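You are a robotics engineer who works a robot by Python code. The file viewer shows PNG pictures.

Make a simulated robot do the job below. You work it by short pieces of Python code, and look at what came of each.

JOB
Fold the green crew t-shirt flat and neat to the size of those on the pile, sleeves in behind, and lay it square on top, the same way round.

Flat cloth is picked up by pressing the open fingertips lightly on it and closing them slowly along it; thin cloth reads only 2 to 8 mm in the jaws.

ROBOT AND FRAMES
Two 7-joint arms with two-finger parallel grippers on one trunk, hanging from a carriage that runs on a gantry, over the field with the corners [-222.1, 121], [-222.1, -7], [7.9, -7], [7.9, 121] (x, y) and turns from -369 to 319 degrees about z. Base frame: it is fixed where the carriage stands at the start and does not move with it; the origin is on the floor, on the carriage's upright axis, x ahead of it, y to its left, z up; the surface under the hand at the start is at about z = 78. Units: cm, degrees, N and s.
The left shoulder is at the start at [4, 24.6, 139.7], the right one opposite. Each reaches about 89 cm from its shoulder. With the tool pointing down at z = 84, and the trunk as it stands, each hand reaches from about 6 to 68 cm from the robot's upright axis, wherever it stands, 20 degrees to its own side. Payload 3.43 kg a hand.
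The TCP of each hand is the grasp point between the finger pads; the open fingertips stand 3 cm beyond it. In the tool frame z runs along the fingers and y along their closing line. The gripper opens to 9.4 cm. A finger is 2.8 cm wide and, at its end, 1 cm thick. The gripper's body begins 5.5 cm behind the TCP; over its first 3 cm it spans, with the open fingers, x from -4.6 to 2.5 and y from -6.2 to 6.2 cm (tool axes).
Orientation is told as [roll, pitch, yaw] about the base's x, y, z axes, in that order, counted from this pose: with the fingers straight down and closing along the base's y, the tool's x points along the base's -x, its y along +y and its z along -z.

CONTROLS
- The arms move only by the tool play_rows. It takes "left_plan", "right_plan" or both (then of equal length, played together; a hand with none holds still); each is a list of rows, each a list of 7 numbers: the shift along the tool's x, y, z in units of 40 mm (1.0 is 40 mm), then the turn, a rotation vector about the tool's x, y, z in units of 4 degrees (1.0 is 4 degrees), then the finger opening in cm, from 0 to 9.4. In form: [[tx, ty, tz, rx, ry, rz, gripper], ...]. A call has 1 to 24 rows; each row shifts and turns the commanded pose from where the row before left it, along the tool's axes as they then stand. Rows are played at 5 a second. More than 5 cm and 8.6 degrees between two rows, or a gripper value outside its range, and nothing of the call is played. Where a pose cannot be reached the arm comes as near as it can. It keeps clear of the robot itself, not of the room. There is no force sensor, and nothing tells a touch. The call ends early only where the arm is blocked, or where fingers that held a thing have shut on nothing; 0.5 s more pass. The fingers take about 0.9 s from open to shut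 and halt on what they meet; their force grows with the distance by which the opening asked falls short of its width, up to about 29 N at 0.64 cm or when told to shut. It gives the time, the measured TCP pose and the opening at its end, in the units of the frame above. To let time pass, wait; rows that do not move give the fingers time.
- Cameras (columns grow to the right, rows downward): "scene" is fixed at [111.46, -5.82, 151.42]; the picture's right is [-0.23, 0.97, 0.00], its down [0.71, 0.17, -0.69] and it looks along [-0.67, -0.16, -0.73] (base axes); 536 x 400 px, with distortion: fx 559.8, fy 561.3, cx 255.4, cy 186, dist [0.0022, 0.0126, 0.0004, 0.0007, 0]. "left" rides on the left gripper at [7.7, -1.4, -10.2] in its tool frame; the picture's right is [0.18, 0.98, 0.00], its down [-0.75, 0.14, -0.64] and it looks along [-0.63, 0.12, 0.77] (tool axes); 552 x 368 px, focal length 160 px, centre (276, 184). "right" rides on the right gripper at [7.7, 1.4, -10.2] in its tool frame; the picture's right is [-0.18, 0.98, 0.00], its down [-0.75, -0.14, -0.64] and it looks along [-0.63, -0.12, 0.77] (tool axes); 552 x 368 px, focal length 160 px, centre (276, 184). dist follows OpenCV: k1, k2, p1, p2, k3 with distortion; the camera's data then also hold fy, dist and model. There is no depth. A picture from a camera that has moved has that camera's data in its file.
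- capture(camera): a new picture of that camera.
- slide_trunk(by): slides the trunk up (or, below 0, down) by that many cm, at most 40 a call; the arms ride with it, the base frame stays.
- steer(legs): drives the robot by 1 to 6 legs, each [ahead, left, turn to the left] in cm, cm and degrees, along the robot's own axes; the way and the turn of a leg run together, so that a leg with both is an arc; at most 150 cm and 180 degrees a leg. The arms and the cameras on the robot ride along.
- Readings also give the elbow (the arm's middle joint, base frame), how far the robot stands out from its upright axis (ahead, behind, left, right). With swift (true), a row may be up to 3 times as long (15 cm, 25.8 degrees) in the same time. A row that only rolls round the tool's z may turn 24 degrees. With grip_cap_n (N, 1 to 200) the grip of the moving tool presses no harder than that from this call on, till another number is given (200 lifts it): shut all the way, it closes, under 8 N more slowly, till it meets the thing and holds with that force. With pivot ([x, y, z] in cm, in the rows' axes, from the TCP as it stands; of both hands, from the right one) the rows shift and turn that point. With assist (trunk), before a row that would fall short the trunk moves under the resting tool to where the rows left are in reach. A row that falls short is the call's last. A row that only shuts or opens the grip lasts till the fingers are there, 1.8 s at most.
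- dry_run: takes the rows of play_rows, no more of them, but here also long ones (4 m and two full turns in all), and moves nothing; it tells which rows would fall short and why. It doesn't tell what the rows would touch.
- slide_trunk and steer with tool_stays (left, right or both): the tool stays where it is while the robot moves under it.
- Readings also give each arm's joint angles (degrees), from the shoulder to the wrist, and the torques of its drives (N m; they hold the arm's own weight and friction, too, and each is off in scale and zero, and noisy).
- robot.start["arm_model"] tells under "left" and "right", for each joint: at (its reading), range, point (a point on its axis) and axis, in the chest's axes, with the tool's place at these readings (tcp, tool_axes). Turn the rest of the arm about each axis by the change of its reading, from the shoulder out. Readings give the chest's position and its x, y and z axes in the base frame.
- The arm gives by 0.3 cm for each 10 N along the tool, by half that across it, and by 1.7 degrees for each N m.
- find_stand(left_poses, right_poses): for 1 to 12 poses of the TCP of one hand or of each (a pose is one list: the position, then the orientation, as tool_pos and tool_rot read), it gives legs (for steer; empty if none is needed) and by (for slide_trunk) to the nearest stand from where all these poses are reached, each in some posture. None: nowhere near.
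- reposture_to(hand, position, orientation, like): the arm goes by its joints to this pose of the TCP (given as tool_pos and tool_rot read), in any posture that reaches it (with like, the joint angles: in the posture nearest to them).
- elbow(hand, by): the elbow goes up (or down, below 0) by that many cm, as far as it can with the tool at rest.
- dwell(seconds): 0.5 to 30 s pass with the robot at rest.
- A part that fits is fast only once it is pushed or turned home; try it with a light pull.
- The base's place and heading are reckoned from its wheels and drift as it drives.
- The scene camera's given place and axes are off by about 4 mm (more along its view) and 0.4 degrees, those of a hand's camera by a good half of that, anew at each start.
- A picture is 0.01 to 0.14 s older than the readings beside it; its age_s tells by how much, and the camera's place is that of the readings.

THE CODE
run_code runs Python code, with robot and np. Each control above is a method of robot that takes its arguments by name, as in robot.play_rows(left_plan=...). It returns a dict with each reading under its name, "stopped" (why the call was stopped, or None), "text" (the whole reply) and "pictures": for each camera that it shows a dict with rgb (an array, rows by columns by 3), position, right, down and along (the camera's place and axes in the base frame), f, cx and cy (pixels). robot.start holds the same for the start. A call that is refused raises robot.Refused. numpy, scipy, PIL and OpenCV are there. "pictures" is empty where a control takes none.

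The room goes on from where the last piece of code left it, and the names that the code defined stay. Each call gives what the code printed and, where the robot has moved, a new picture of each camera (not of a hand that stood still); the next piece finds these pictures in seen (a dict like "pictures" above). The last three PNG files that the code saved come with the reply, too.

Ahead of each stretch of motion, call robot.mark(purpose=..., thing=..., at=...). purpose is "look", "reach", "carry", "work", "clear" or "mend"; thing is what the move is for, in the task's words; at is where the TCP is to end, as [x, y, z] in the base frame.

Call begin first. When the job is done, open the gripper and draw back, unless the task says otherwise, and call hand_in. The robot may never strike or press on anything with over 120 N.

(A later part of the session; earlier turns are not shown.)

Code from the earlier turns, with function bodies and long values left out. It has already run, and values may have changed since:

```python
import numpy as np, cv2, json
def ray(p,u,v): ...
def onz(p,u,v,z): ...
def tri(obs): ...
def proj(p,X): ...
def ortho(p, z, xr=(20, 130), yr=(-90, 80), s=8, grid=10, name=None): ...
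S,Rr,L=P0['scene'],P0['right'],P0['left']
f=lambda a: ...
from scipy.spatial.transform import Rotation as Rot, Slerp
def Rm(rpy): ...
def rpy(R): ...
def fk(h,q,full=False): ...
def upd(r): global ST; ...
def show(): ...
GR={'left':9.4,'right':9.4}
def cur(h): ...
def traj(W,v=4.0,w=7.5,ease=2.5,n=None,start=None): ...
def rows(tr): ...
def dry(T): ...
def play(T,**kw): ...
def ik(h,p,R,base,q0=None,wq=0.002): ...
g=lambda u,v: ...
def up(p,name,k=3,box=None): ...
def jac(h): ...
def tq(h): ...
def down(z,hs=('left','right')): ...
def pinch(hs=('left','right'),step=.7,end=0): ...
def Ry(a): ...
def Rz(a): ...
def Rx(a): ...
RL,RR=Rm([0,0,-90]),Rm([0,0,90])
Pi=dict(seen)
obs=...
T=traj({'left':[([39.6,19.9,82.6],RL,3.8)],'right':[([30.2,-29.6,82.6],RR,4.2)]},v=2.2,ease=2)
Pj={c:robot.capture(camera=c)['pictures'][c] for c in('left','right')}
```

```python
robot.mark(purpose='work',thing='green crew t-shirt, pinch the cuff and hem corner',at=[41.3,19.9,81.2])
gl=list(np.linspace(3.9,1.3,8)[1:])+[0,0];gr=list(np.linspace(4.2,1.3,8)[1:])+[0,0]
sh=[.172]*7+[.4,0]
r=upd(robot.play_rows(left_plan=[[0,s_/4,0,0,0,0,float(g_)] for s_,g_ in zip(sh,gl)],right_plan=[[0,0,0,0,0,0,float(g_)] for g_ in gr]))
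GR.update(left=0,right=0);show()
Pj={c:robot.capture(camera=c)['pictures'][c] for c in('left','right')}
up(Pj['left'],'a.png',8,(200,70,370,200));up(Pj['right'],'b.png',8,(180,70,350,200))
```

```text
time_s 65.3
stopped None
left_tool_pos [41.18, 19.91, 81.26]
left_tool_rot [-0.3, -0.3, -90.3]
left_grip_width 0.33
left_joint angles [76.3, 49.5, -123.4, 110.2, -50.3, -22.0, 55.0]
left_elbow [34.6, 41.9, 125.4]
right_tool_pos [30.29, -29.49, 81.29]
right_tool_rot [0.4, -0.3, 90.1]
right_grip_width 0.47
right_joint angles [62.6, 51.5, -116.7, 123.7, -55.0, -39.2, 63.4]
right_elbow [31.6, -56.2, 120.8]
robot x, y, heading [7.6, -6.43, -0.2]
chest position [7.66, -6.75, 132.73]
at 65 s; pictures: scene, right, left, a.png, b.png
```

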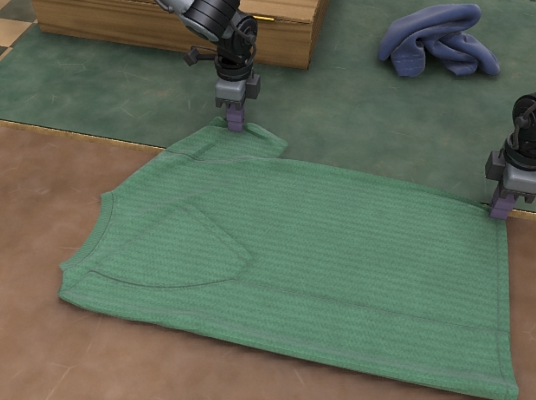

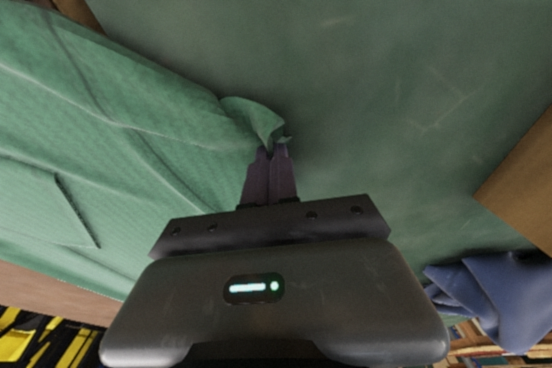

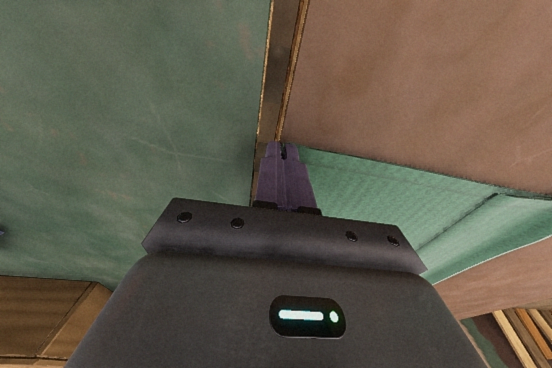

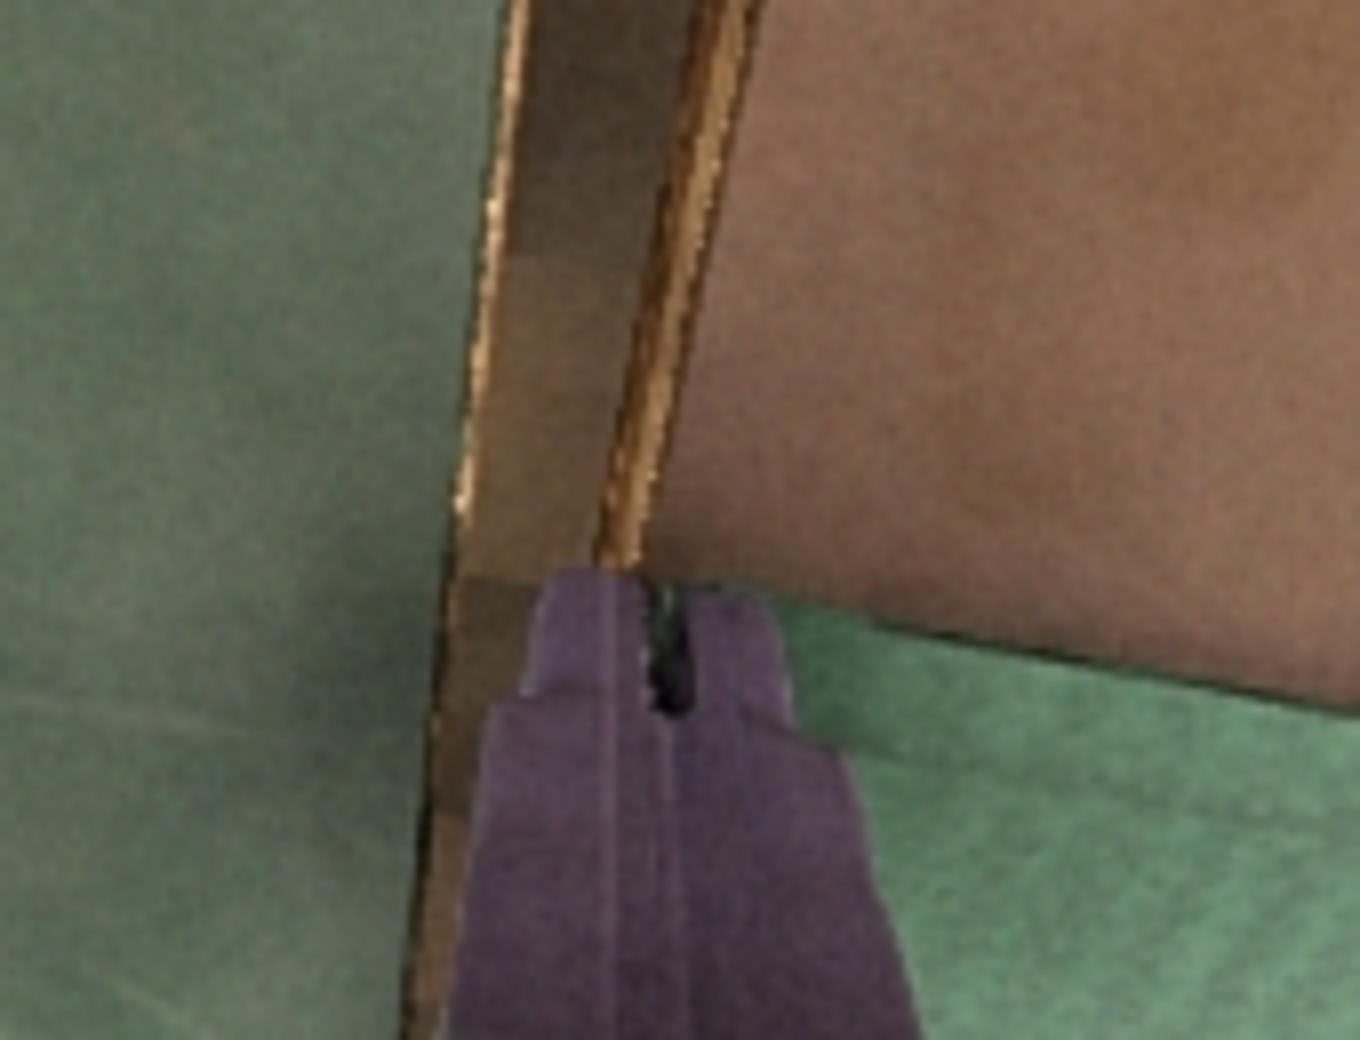

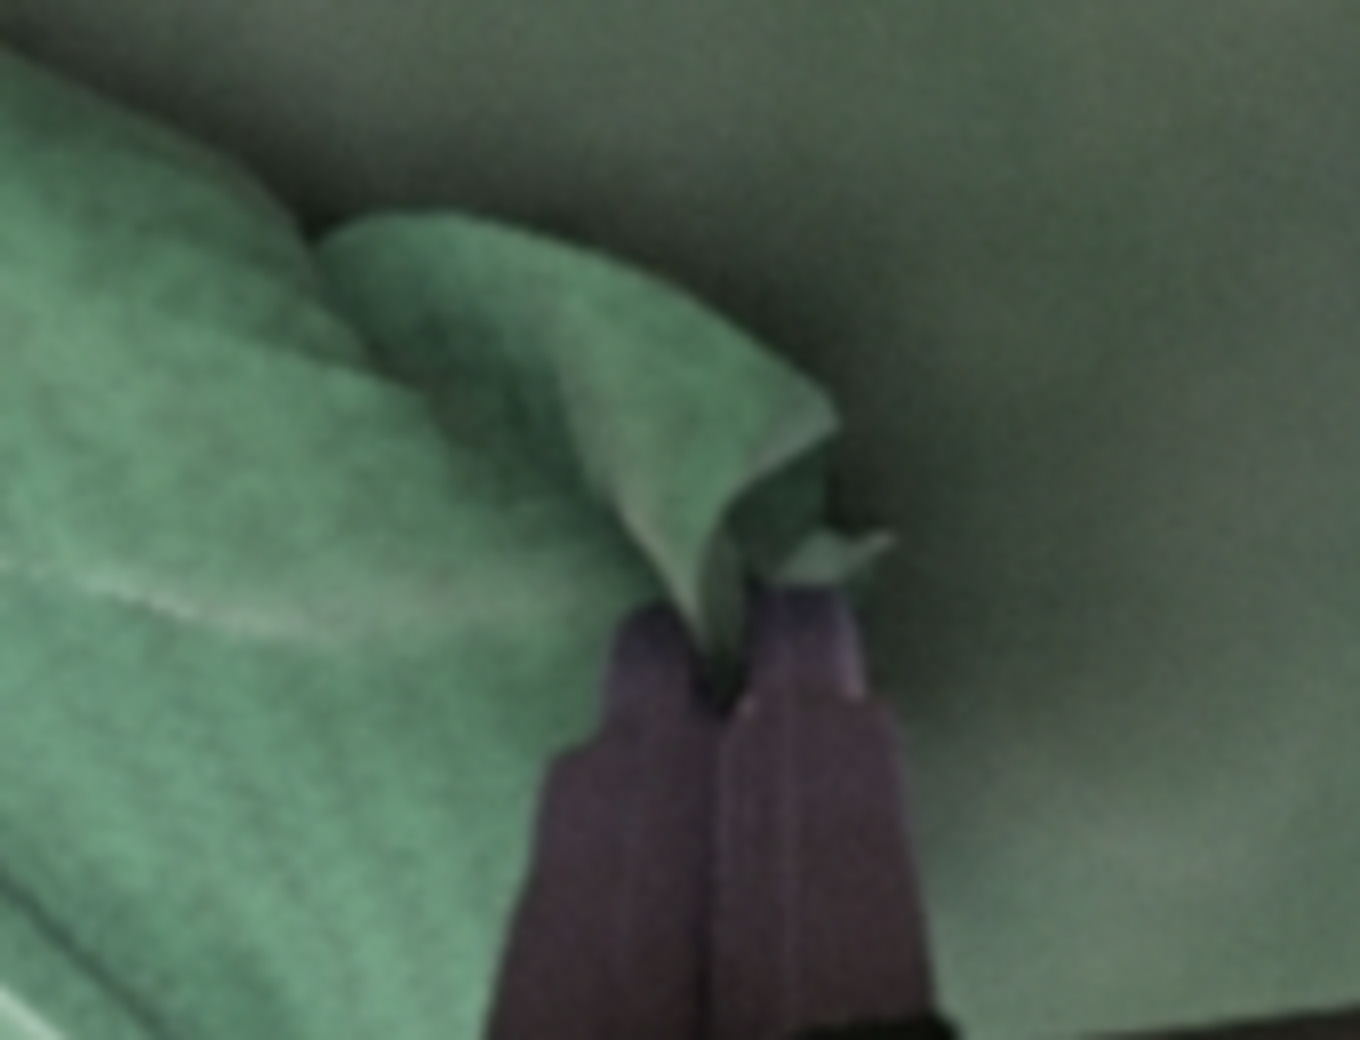

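```python
def sortho(p,name,z=78.3,xr=(30,84),yr=(-56,30),s=16):
    # scene camera with the fingertip calibration applied
    q=dict(p);a=np.radians(0.45);Rq=Rot.from_euler('z',a).as_matrix()
    c=np.array([55,0,78.]);q['position']=Rq@(p['position']-c)+c+[0.62,0,0]
    for k in('right','down','along'): q[k]=Rq@p[k]
    ortho(q,z,xr=xr,yr=yr,s=s,grid=5,name=name);return q
SC=sortho(seen['scene'],'a.png',xr=(22,84))
robot.mark(purpose='work',thing='green crew t-shirt, fold the second side and sleeve in',at=[54.5,19.7,82])
T=traj({'left':[([43.2,19.85,84.6],RL,None),([48,19.7,87],RL,None),([52.3,19.6,85.3],Ry(10)@RL,None)],
        'right':[([34.5,-29.3,89.5],RR,None),([47,-29,96],RR,None),([59.5,-28.8,89],Ry(8)@RR,None)]},v=2.6,ease=3)
r=dry(T)
if 'short' not in r['text']: play(T)
show()
sortho(robot.capture(camera='scene')['pictures']['scene'],'b.png')
```

```text
17 rows; dry: every row is in reach
left err [ 0.02 -0.02 -0.28] rot 0.4 grip 0.3
right err [-0.13 -0.02 -0.21] rot 0.5 grip 0.42
time_s 69.3
stopped None
left_tool_pos [52.32, 19.58, 85.02]
left_tool_rot [-9.6, 0.0, -89.8]
left_grip_width 0.3
left_joint angles [82.3, 37.3, -118.6, 86.9, -62.6, 3.0, 50.2]
left_elbow [39.9, 36.2, 127.3]
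right_tool_pos [59.37, -28.82, 88.79]
right_tool_rot [7.5, 0.2, 90.1]
right_grip_width 0.42
right_joint angles [84.6, 27.3, -114.9, 74.4, -67.5, 8.0, 48.2]
right_elbow [42.8, -44.4, 128.4]
robot x, y, heading [7.6, -6.43, -0.3]
chest position [7.64, -6.75, 132.64]
at 69 s; pictures: scene, right, left, a.png, b.png
```

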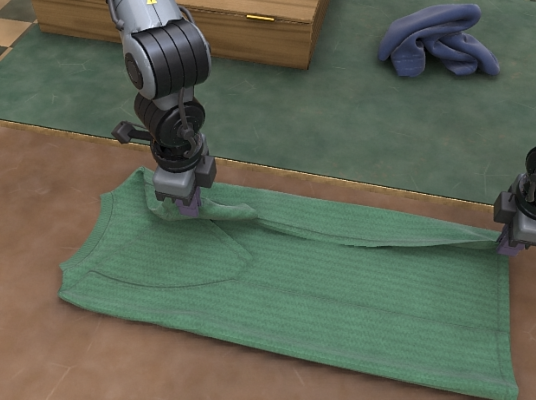

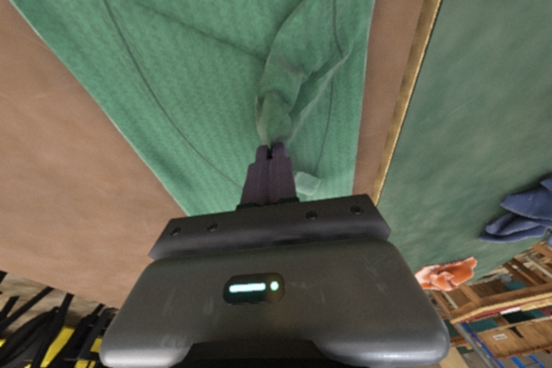

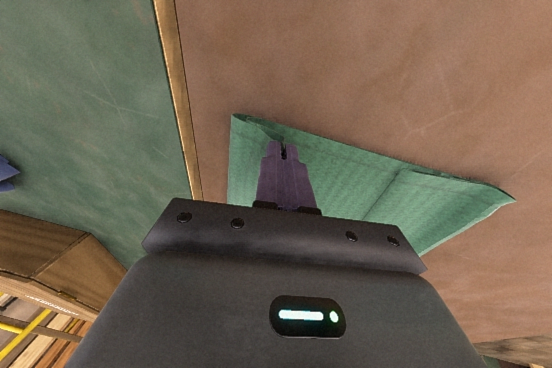

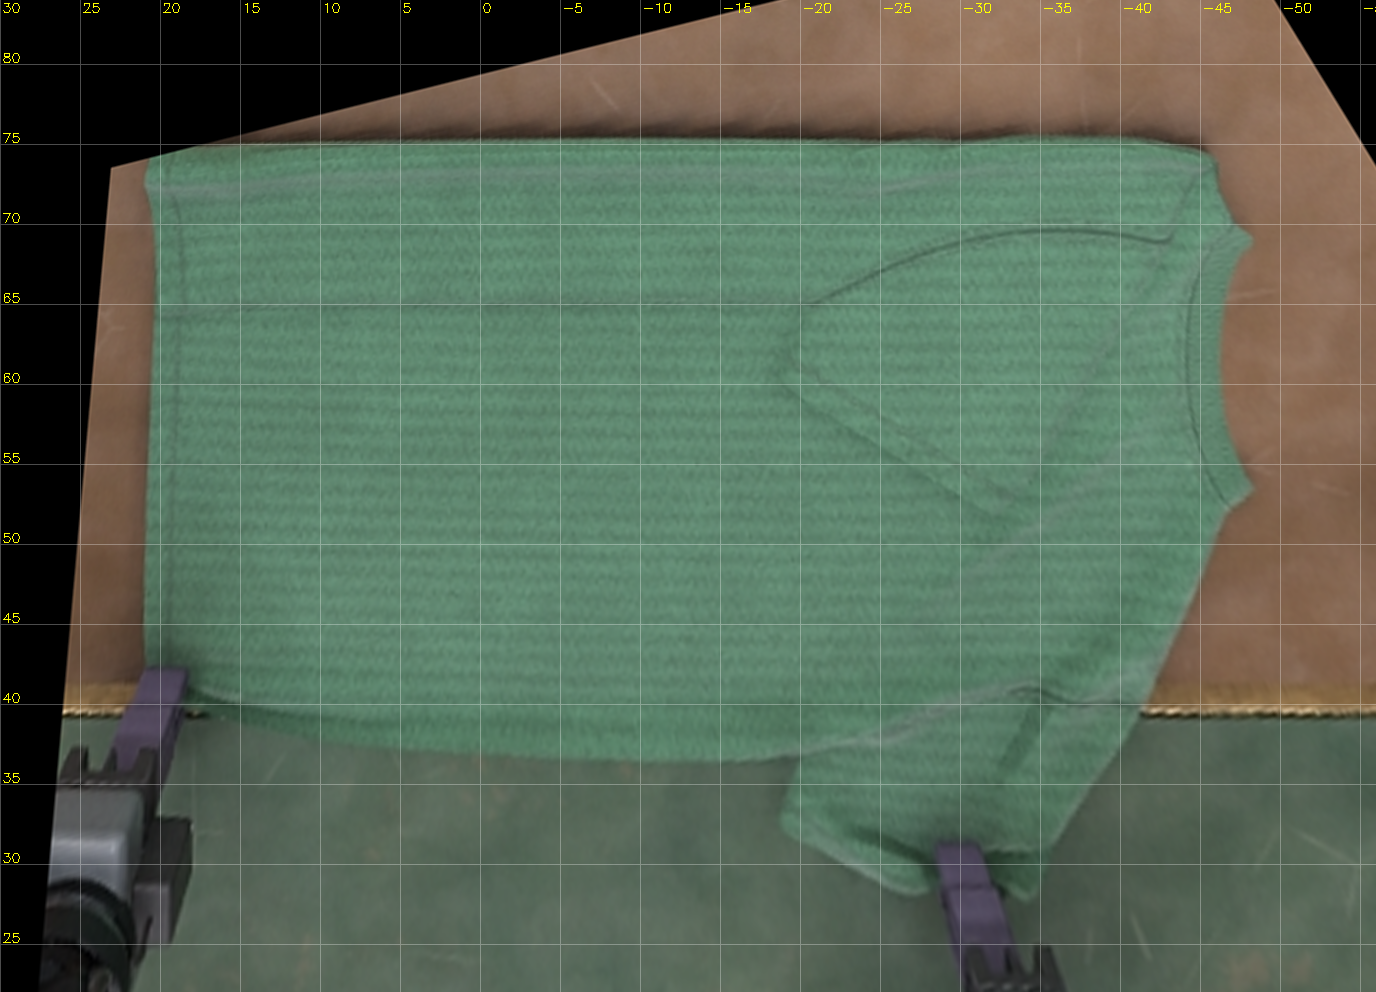

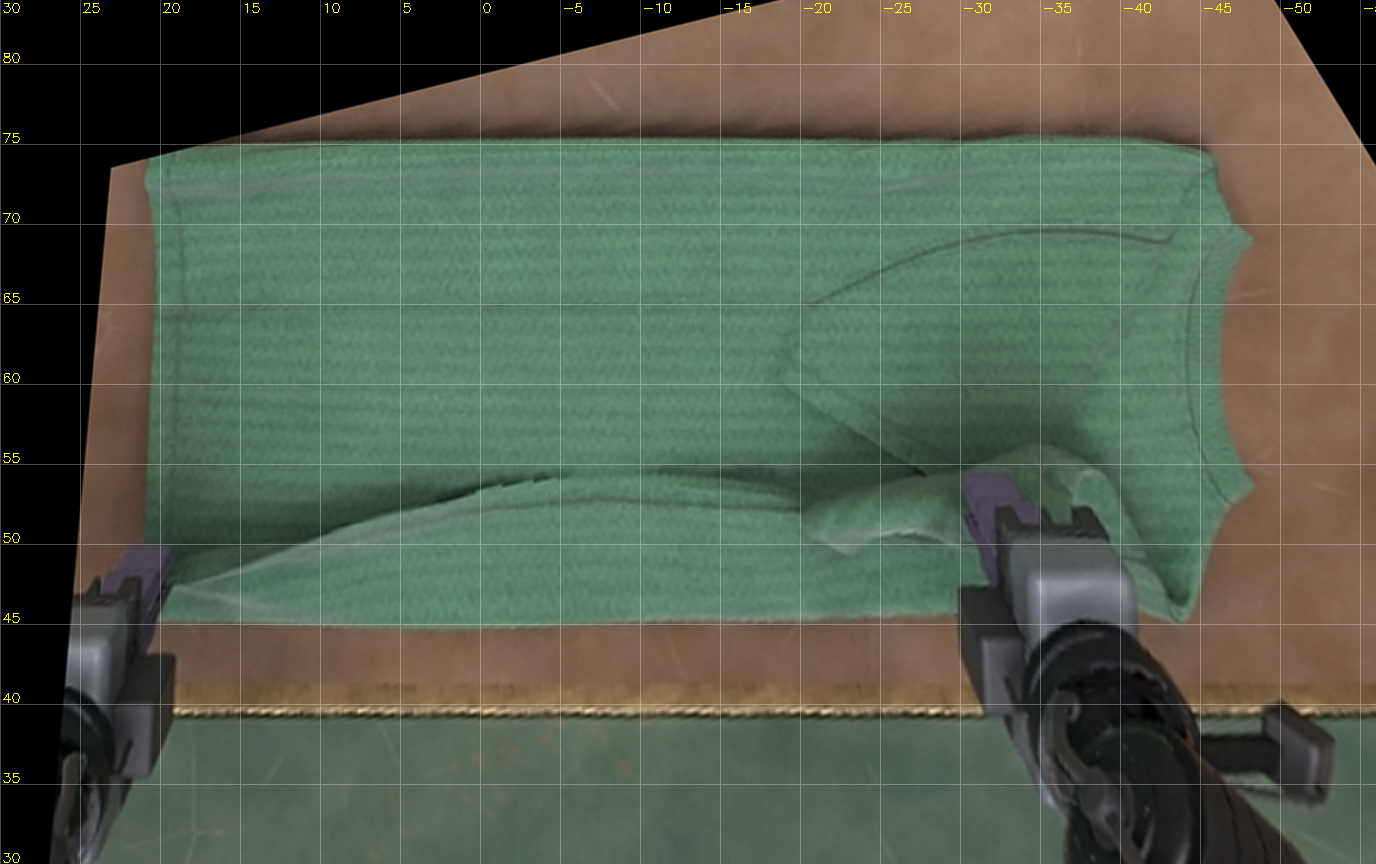

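```python
T=traj({'left':[([54.6,19.6,83.8],Ry(17)@RL,None),([55.8,19.6,82.4],Ry(22)@RL,None)],
        'right':[([64.8,-28.7,85.2],Ry(9)@RR,None),([66.8,-28.6,82.8],Ry(9)@RR,None)]},v=2.0,ease=2)
r=dry(T)
if 'short' not in r['text']: play(T)
Pk={c:robot.capture(camera=c)['pictures'][c] for c in('scene','left','right')}
sortho(Pk['scene'],'a.png');up(Pk['right'],'b.png',4,(120,0,520,240));up(Pk['left'],'c.png',5,(150,50,450,230))
```

```text
7 rows; dry: every row is in reach
left err [ 0.02  0.04 -0.01] rot 0.3 grip 0.3
right err [ 0.01 -0.03  0.05] rot 0.2 grip 0.42
at 72 s; pictures: scene, right, left, a.png, b.png, c.png
```

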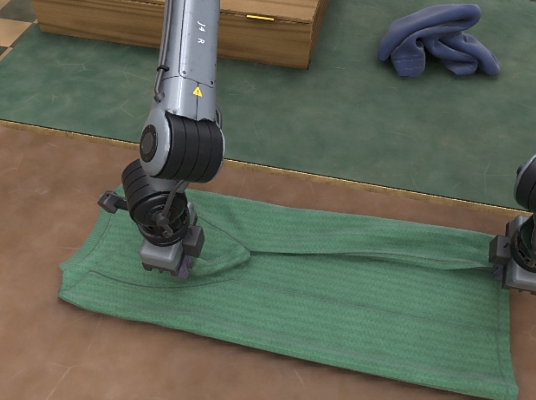

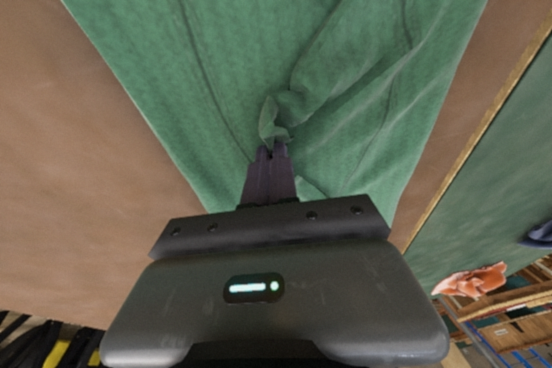

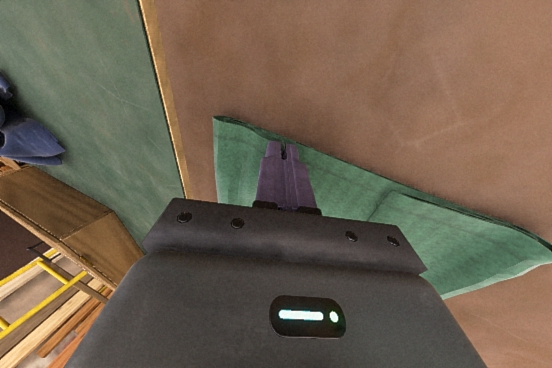

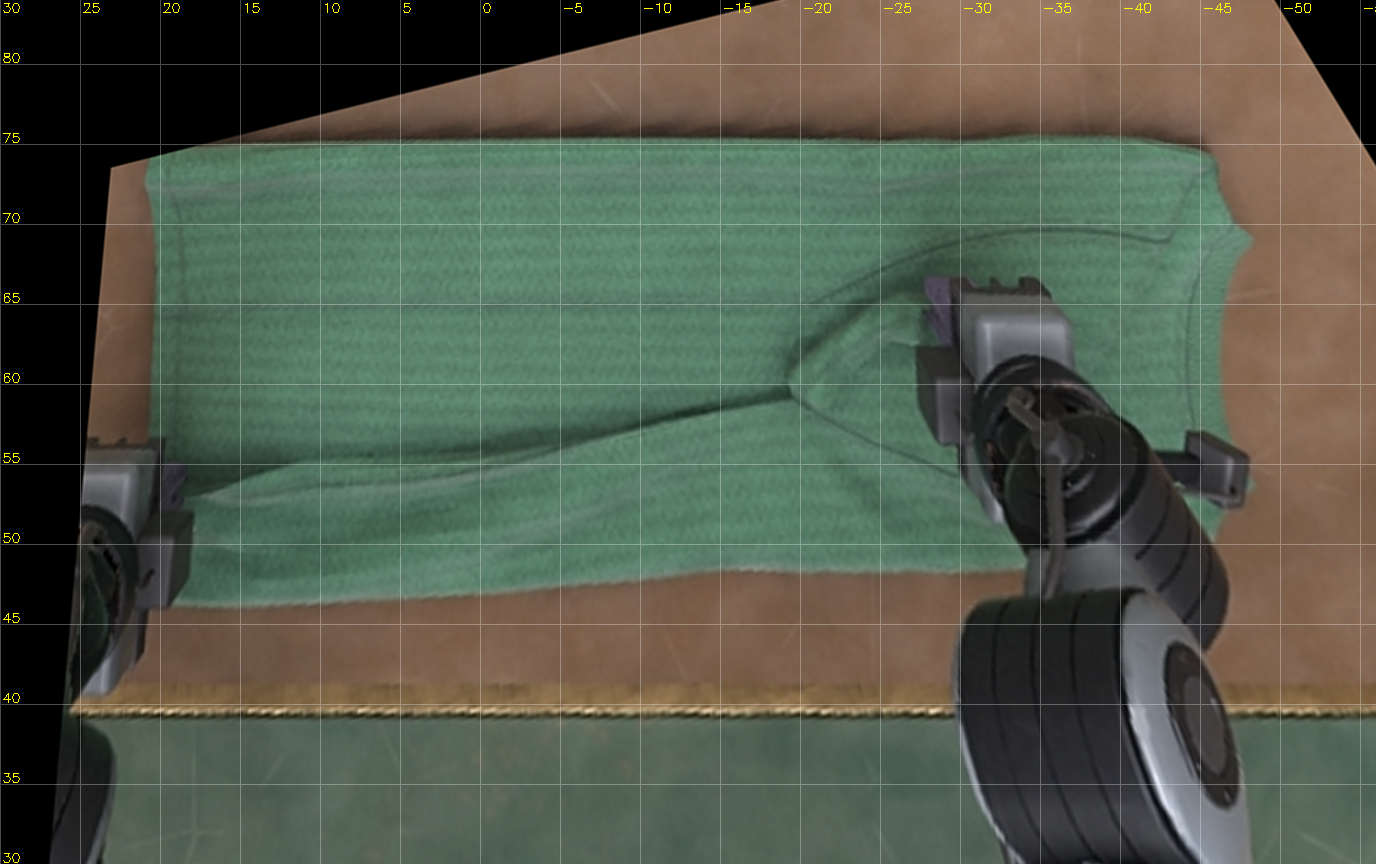

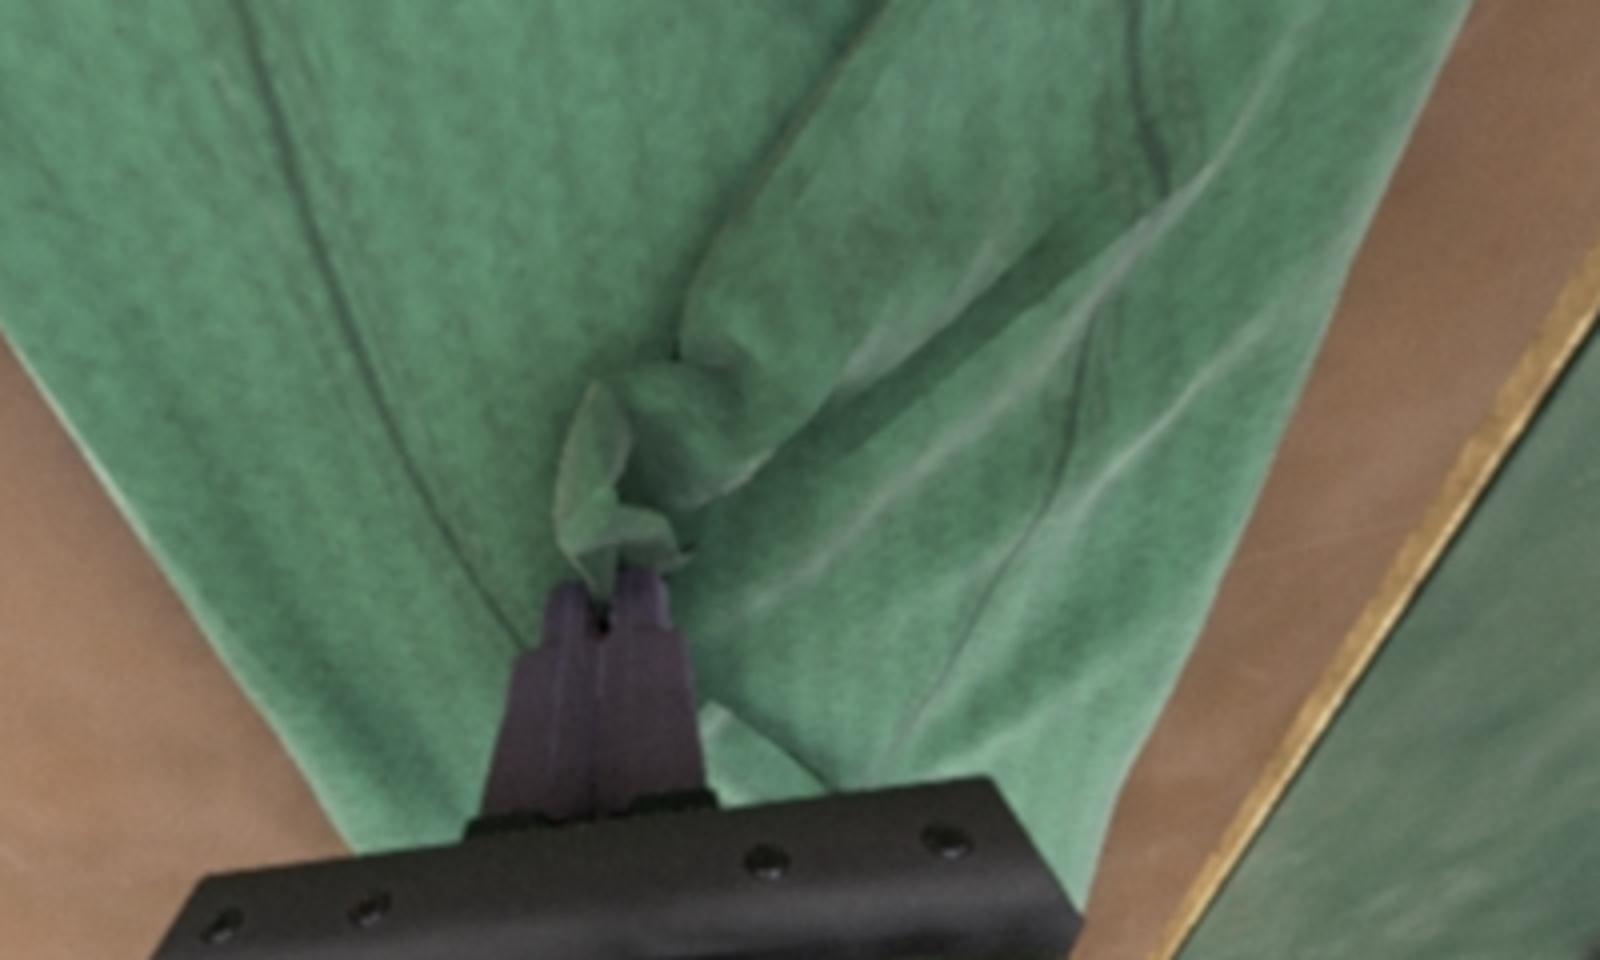

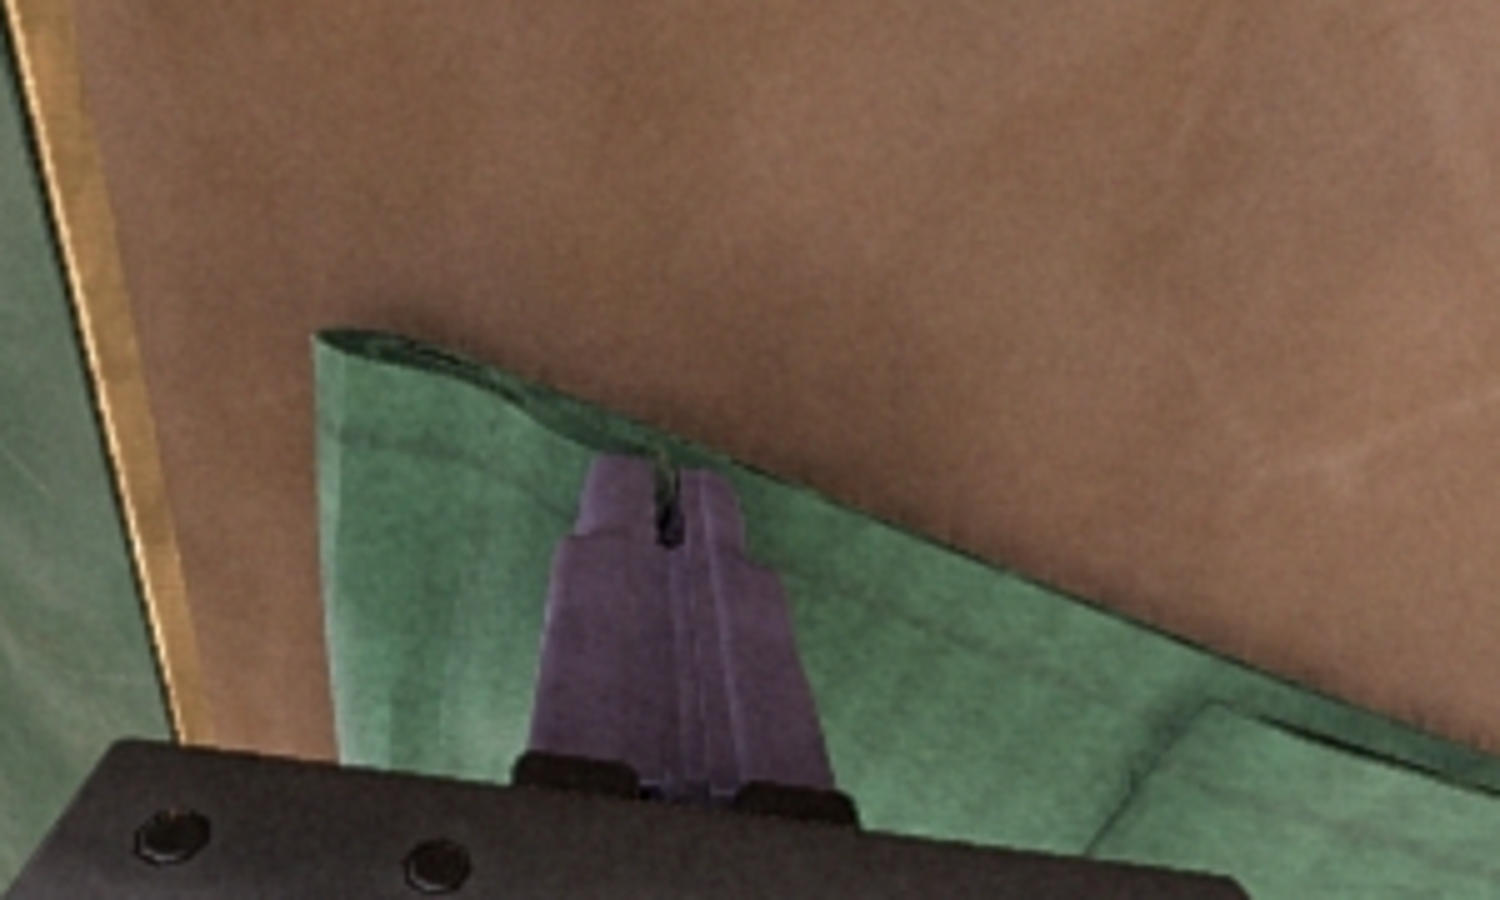

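```python
T=traj({'left':[([58.2,19.7,82.3],Ry(22)@RL,None)],'right':[([66.5,-28.2,82.6],Ry(9)@RR,None)]},v=1.2,ease=2)
play(T)
robot.mark(purpose='clear',thing='green crew t-shirt',at=[61,20,90])
T=traj({'left':[([59.8,19.7,82.6],Ry(12)@RL,4.2)],'right':[([68.6,-28.2,82.8],Ry(2)@RR,4.6)]},n=4,ease=0)
T2=traj({'left':[([61.5,19.8,84.5],Ry(6)@RL,4.2),([62,20,91],RL,4.2)],'right':[([71,-28.2,84.3],Ry(-4)@RR,4.6),([70,-27,92],Ry(-6)@RR,4.6)]},v=3,ease=1.5,start={h:T[h][-1] for h in T})
TT={h:T[h]+[T[h][-1]]+T2[h][1:] for h in T}
r=dry(TT)
if 'short' not in r['text']: play(TT)
Pk={c:robot.capture(camera=c)['pictures'][c] for c in('scene','left','right')}
sortho(Pk['scene'],'a.png');up(Pk['right'],'b.png',4,(120,0,520,240));up(Pk['left'],'c.png',4,(120,0,520,240))
```

```text
left err [0.03 0.02 0.05] rot 0.3 grip 0.3
right err [-0.01  0.04 -0.05] rot 0.1 grip 0.42
10 rows; dry: every row is in reach
left err [-0.01  0.   -0.02] rot 0.4 grip 4.2
right err [ 0.04 -0.11  0.08] rot 0.4 grip 4.58
at 75 s; pictures: scene, right, left, a.png, b.png, c.png
```

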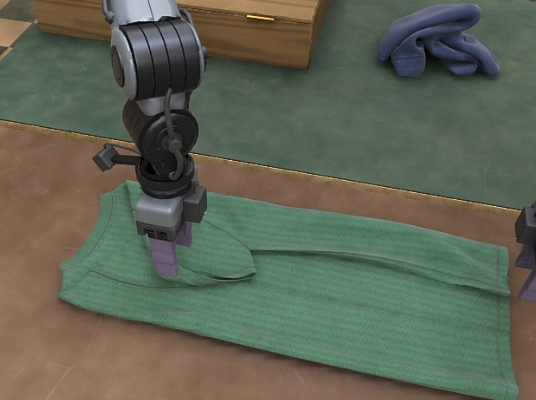

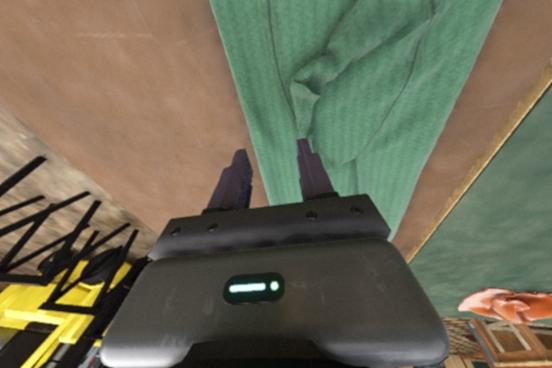

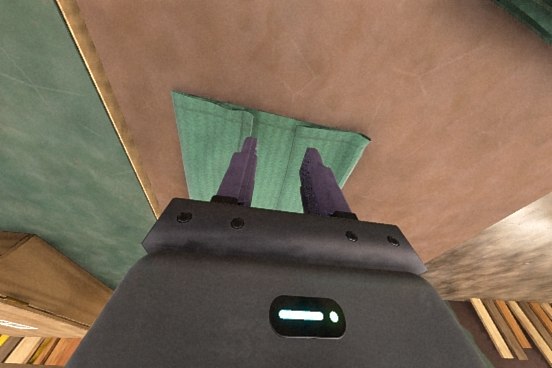

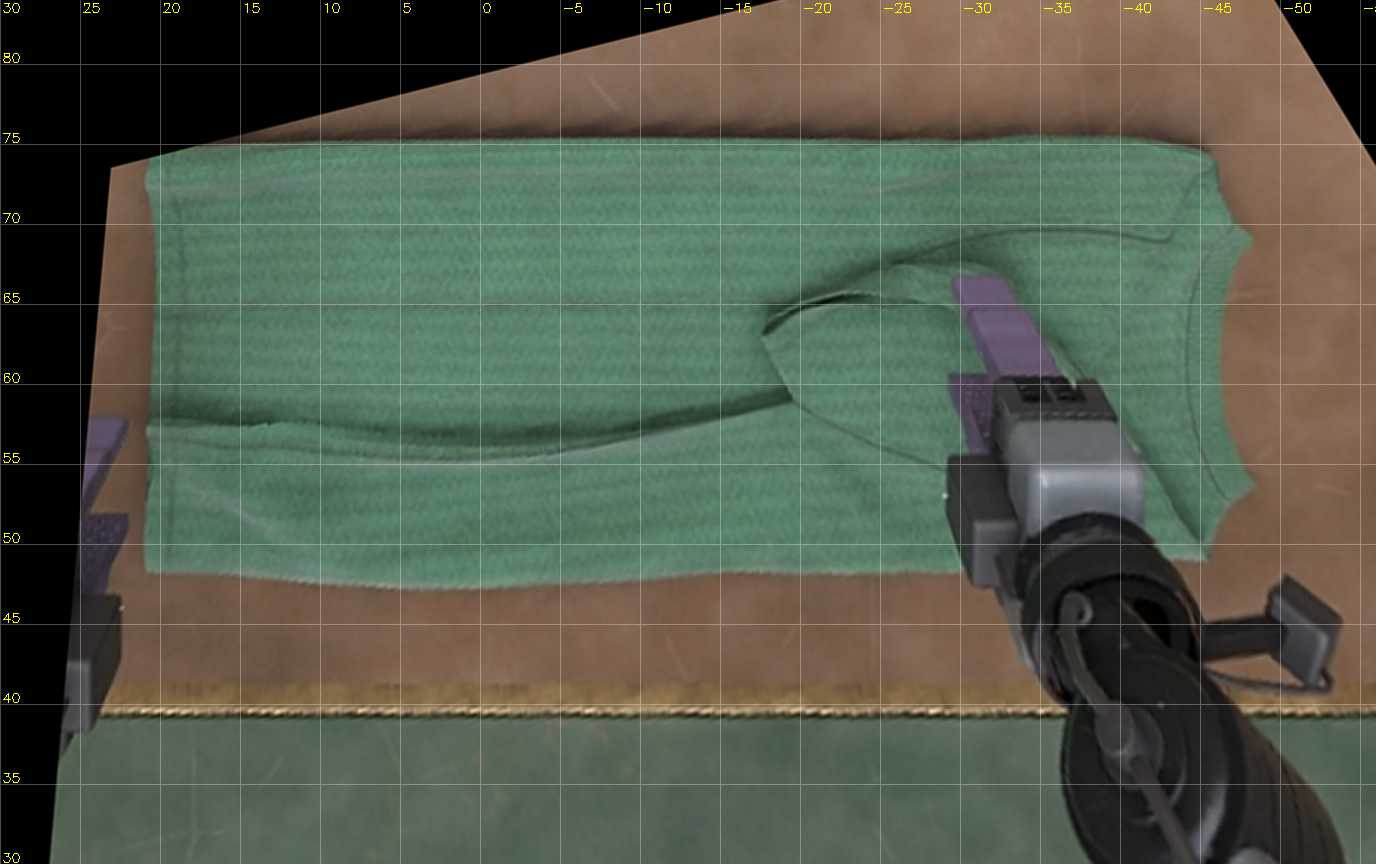

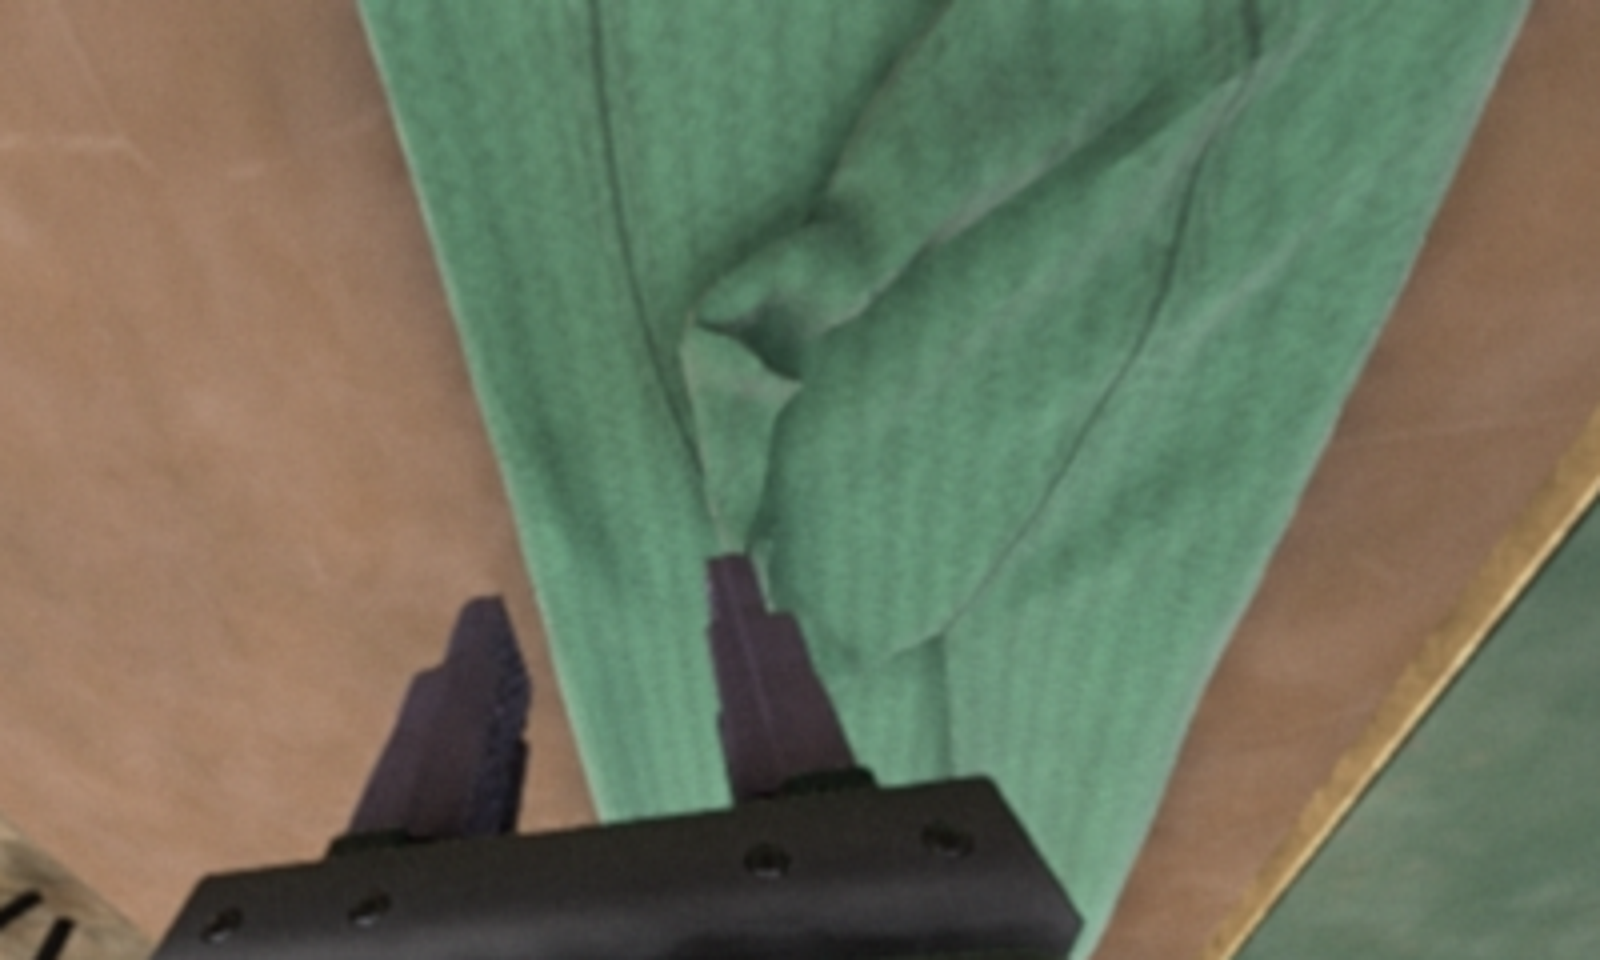

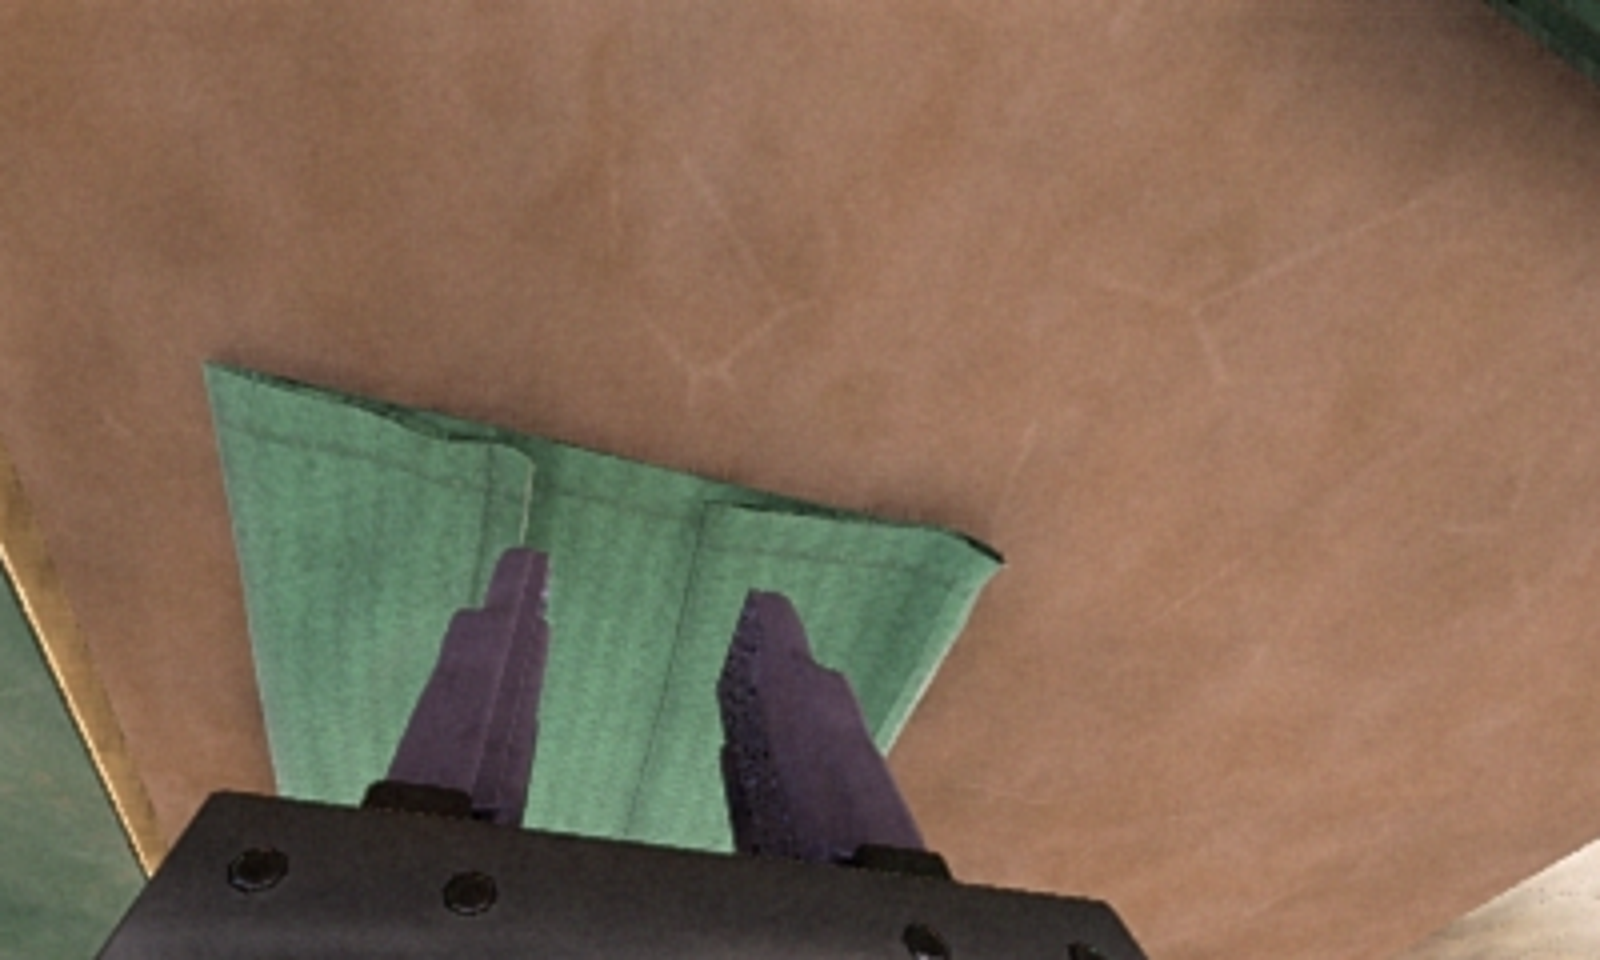

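```python
show()
ortho(Pk['right'],80,xr=(42,80),yr=(-45,-10),s=28,grid=5,name='a.png')
up(Pk['scene'],'b.png',8,(110,170,290,310))
for z in(79,80,81,82): print(z,'tip',onz(Pk['right'],320,95,z).round(1),'outer',onz(Pk['right'],291,85,z).round(1),'kink',onz(Pk['right'],326,52,z).round(1))
```

```text
time_s 75.5
stopped None
left_tool_pos [61.99, 20.0, 90.98]
left_tool_rot [0.2, -0.3, -89.8]
left_grip_width 4.2
left_joint angles [88.6, 34.8, -116.7, 79.1, -62.4, 4.0, 45.8]
left_elbow [41.0, 34.9, 130.5]
right_tool_pos [70.04, -27.11, 92.08]
right_tool_rot [-6.1, -0.4, 90.1]
right_grip_width 4.58
right_joint angles [85.1, 20.9, -110.7, 59.6, -63.3, 3.4, 41.2]
right_elbow [44.1, -40.8, 128.7]
robot x, y, heading [7.61, -6.43, -0.3]
chest position [7.64, -6.76, 132.62]
79 tip [ 65.4 -29.6  79. ] outer [ 68.8 -31.2  79. ] kink [ 64.7 -33.7  79. ]
80 tip [ 65.5 -29.8  80. ] outer [ 68.7 -31.4  80. ] kink [ 64.8 -33.7  80. ]
81 tip [ 65.6 -30.   81. ] outer [ 68.7 -31.6  81. ] kink [ 64.9 -33.8  81. ]
82 tip [ 65.6 -30.3  82. ] outer [ 68.6 -31.7  82. ] kink [ 65.1 -33.8  82. ]
at 75 s; pictures: a.png, b.png
```

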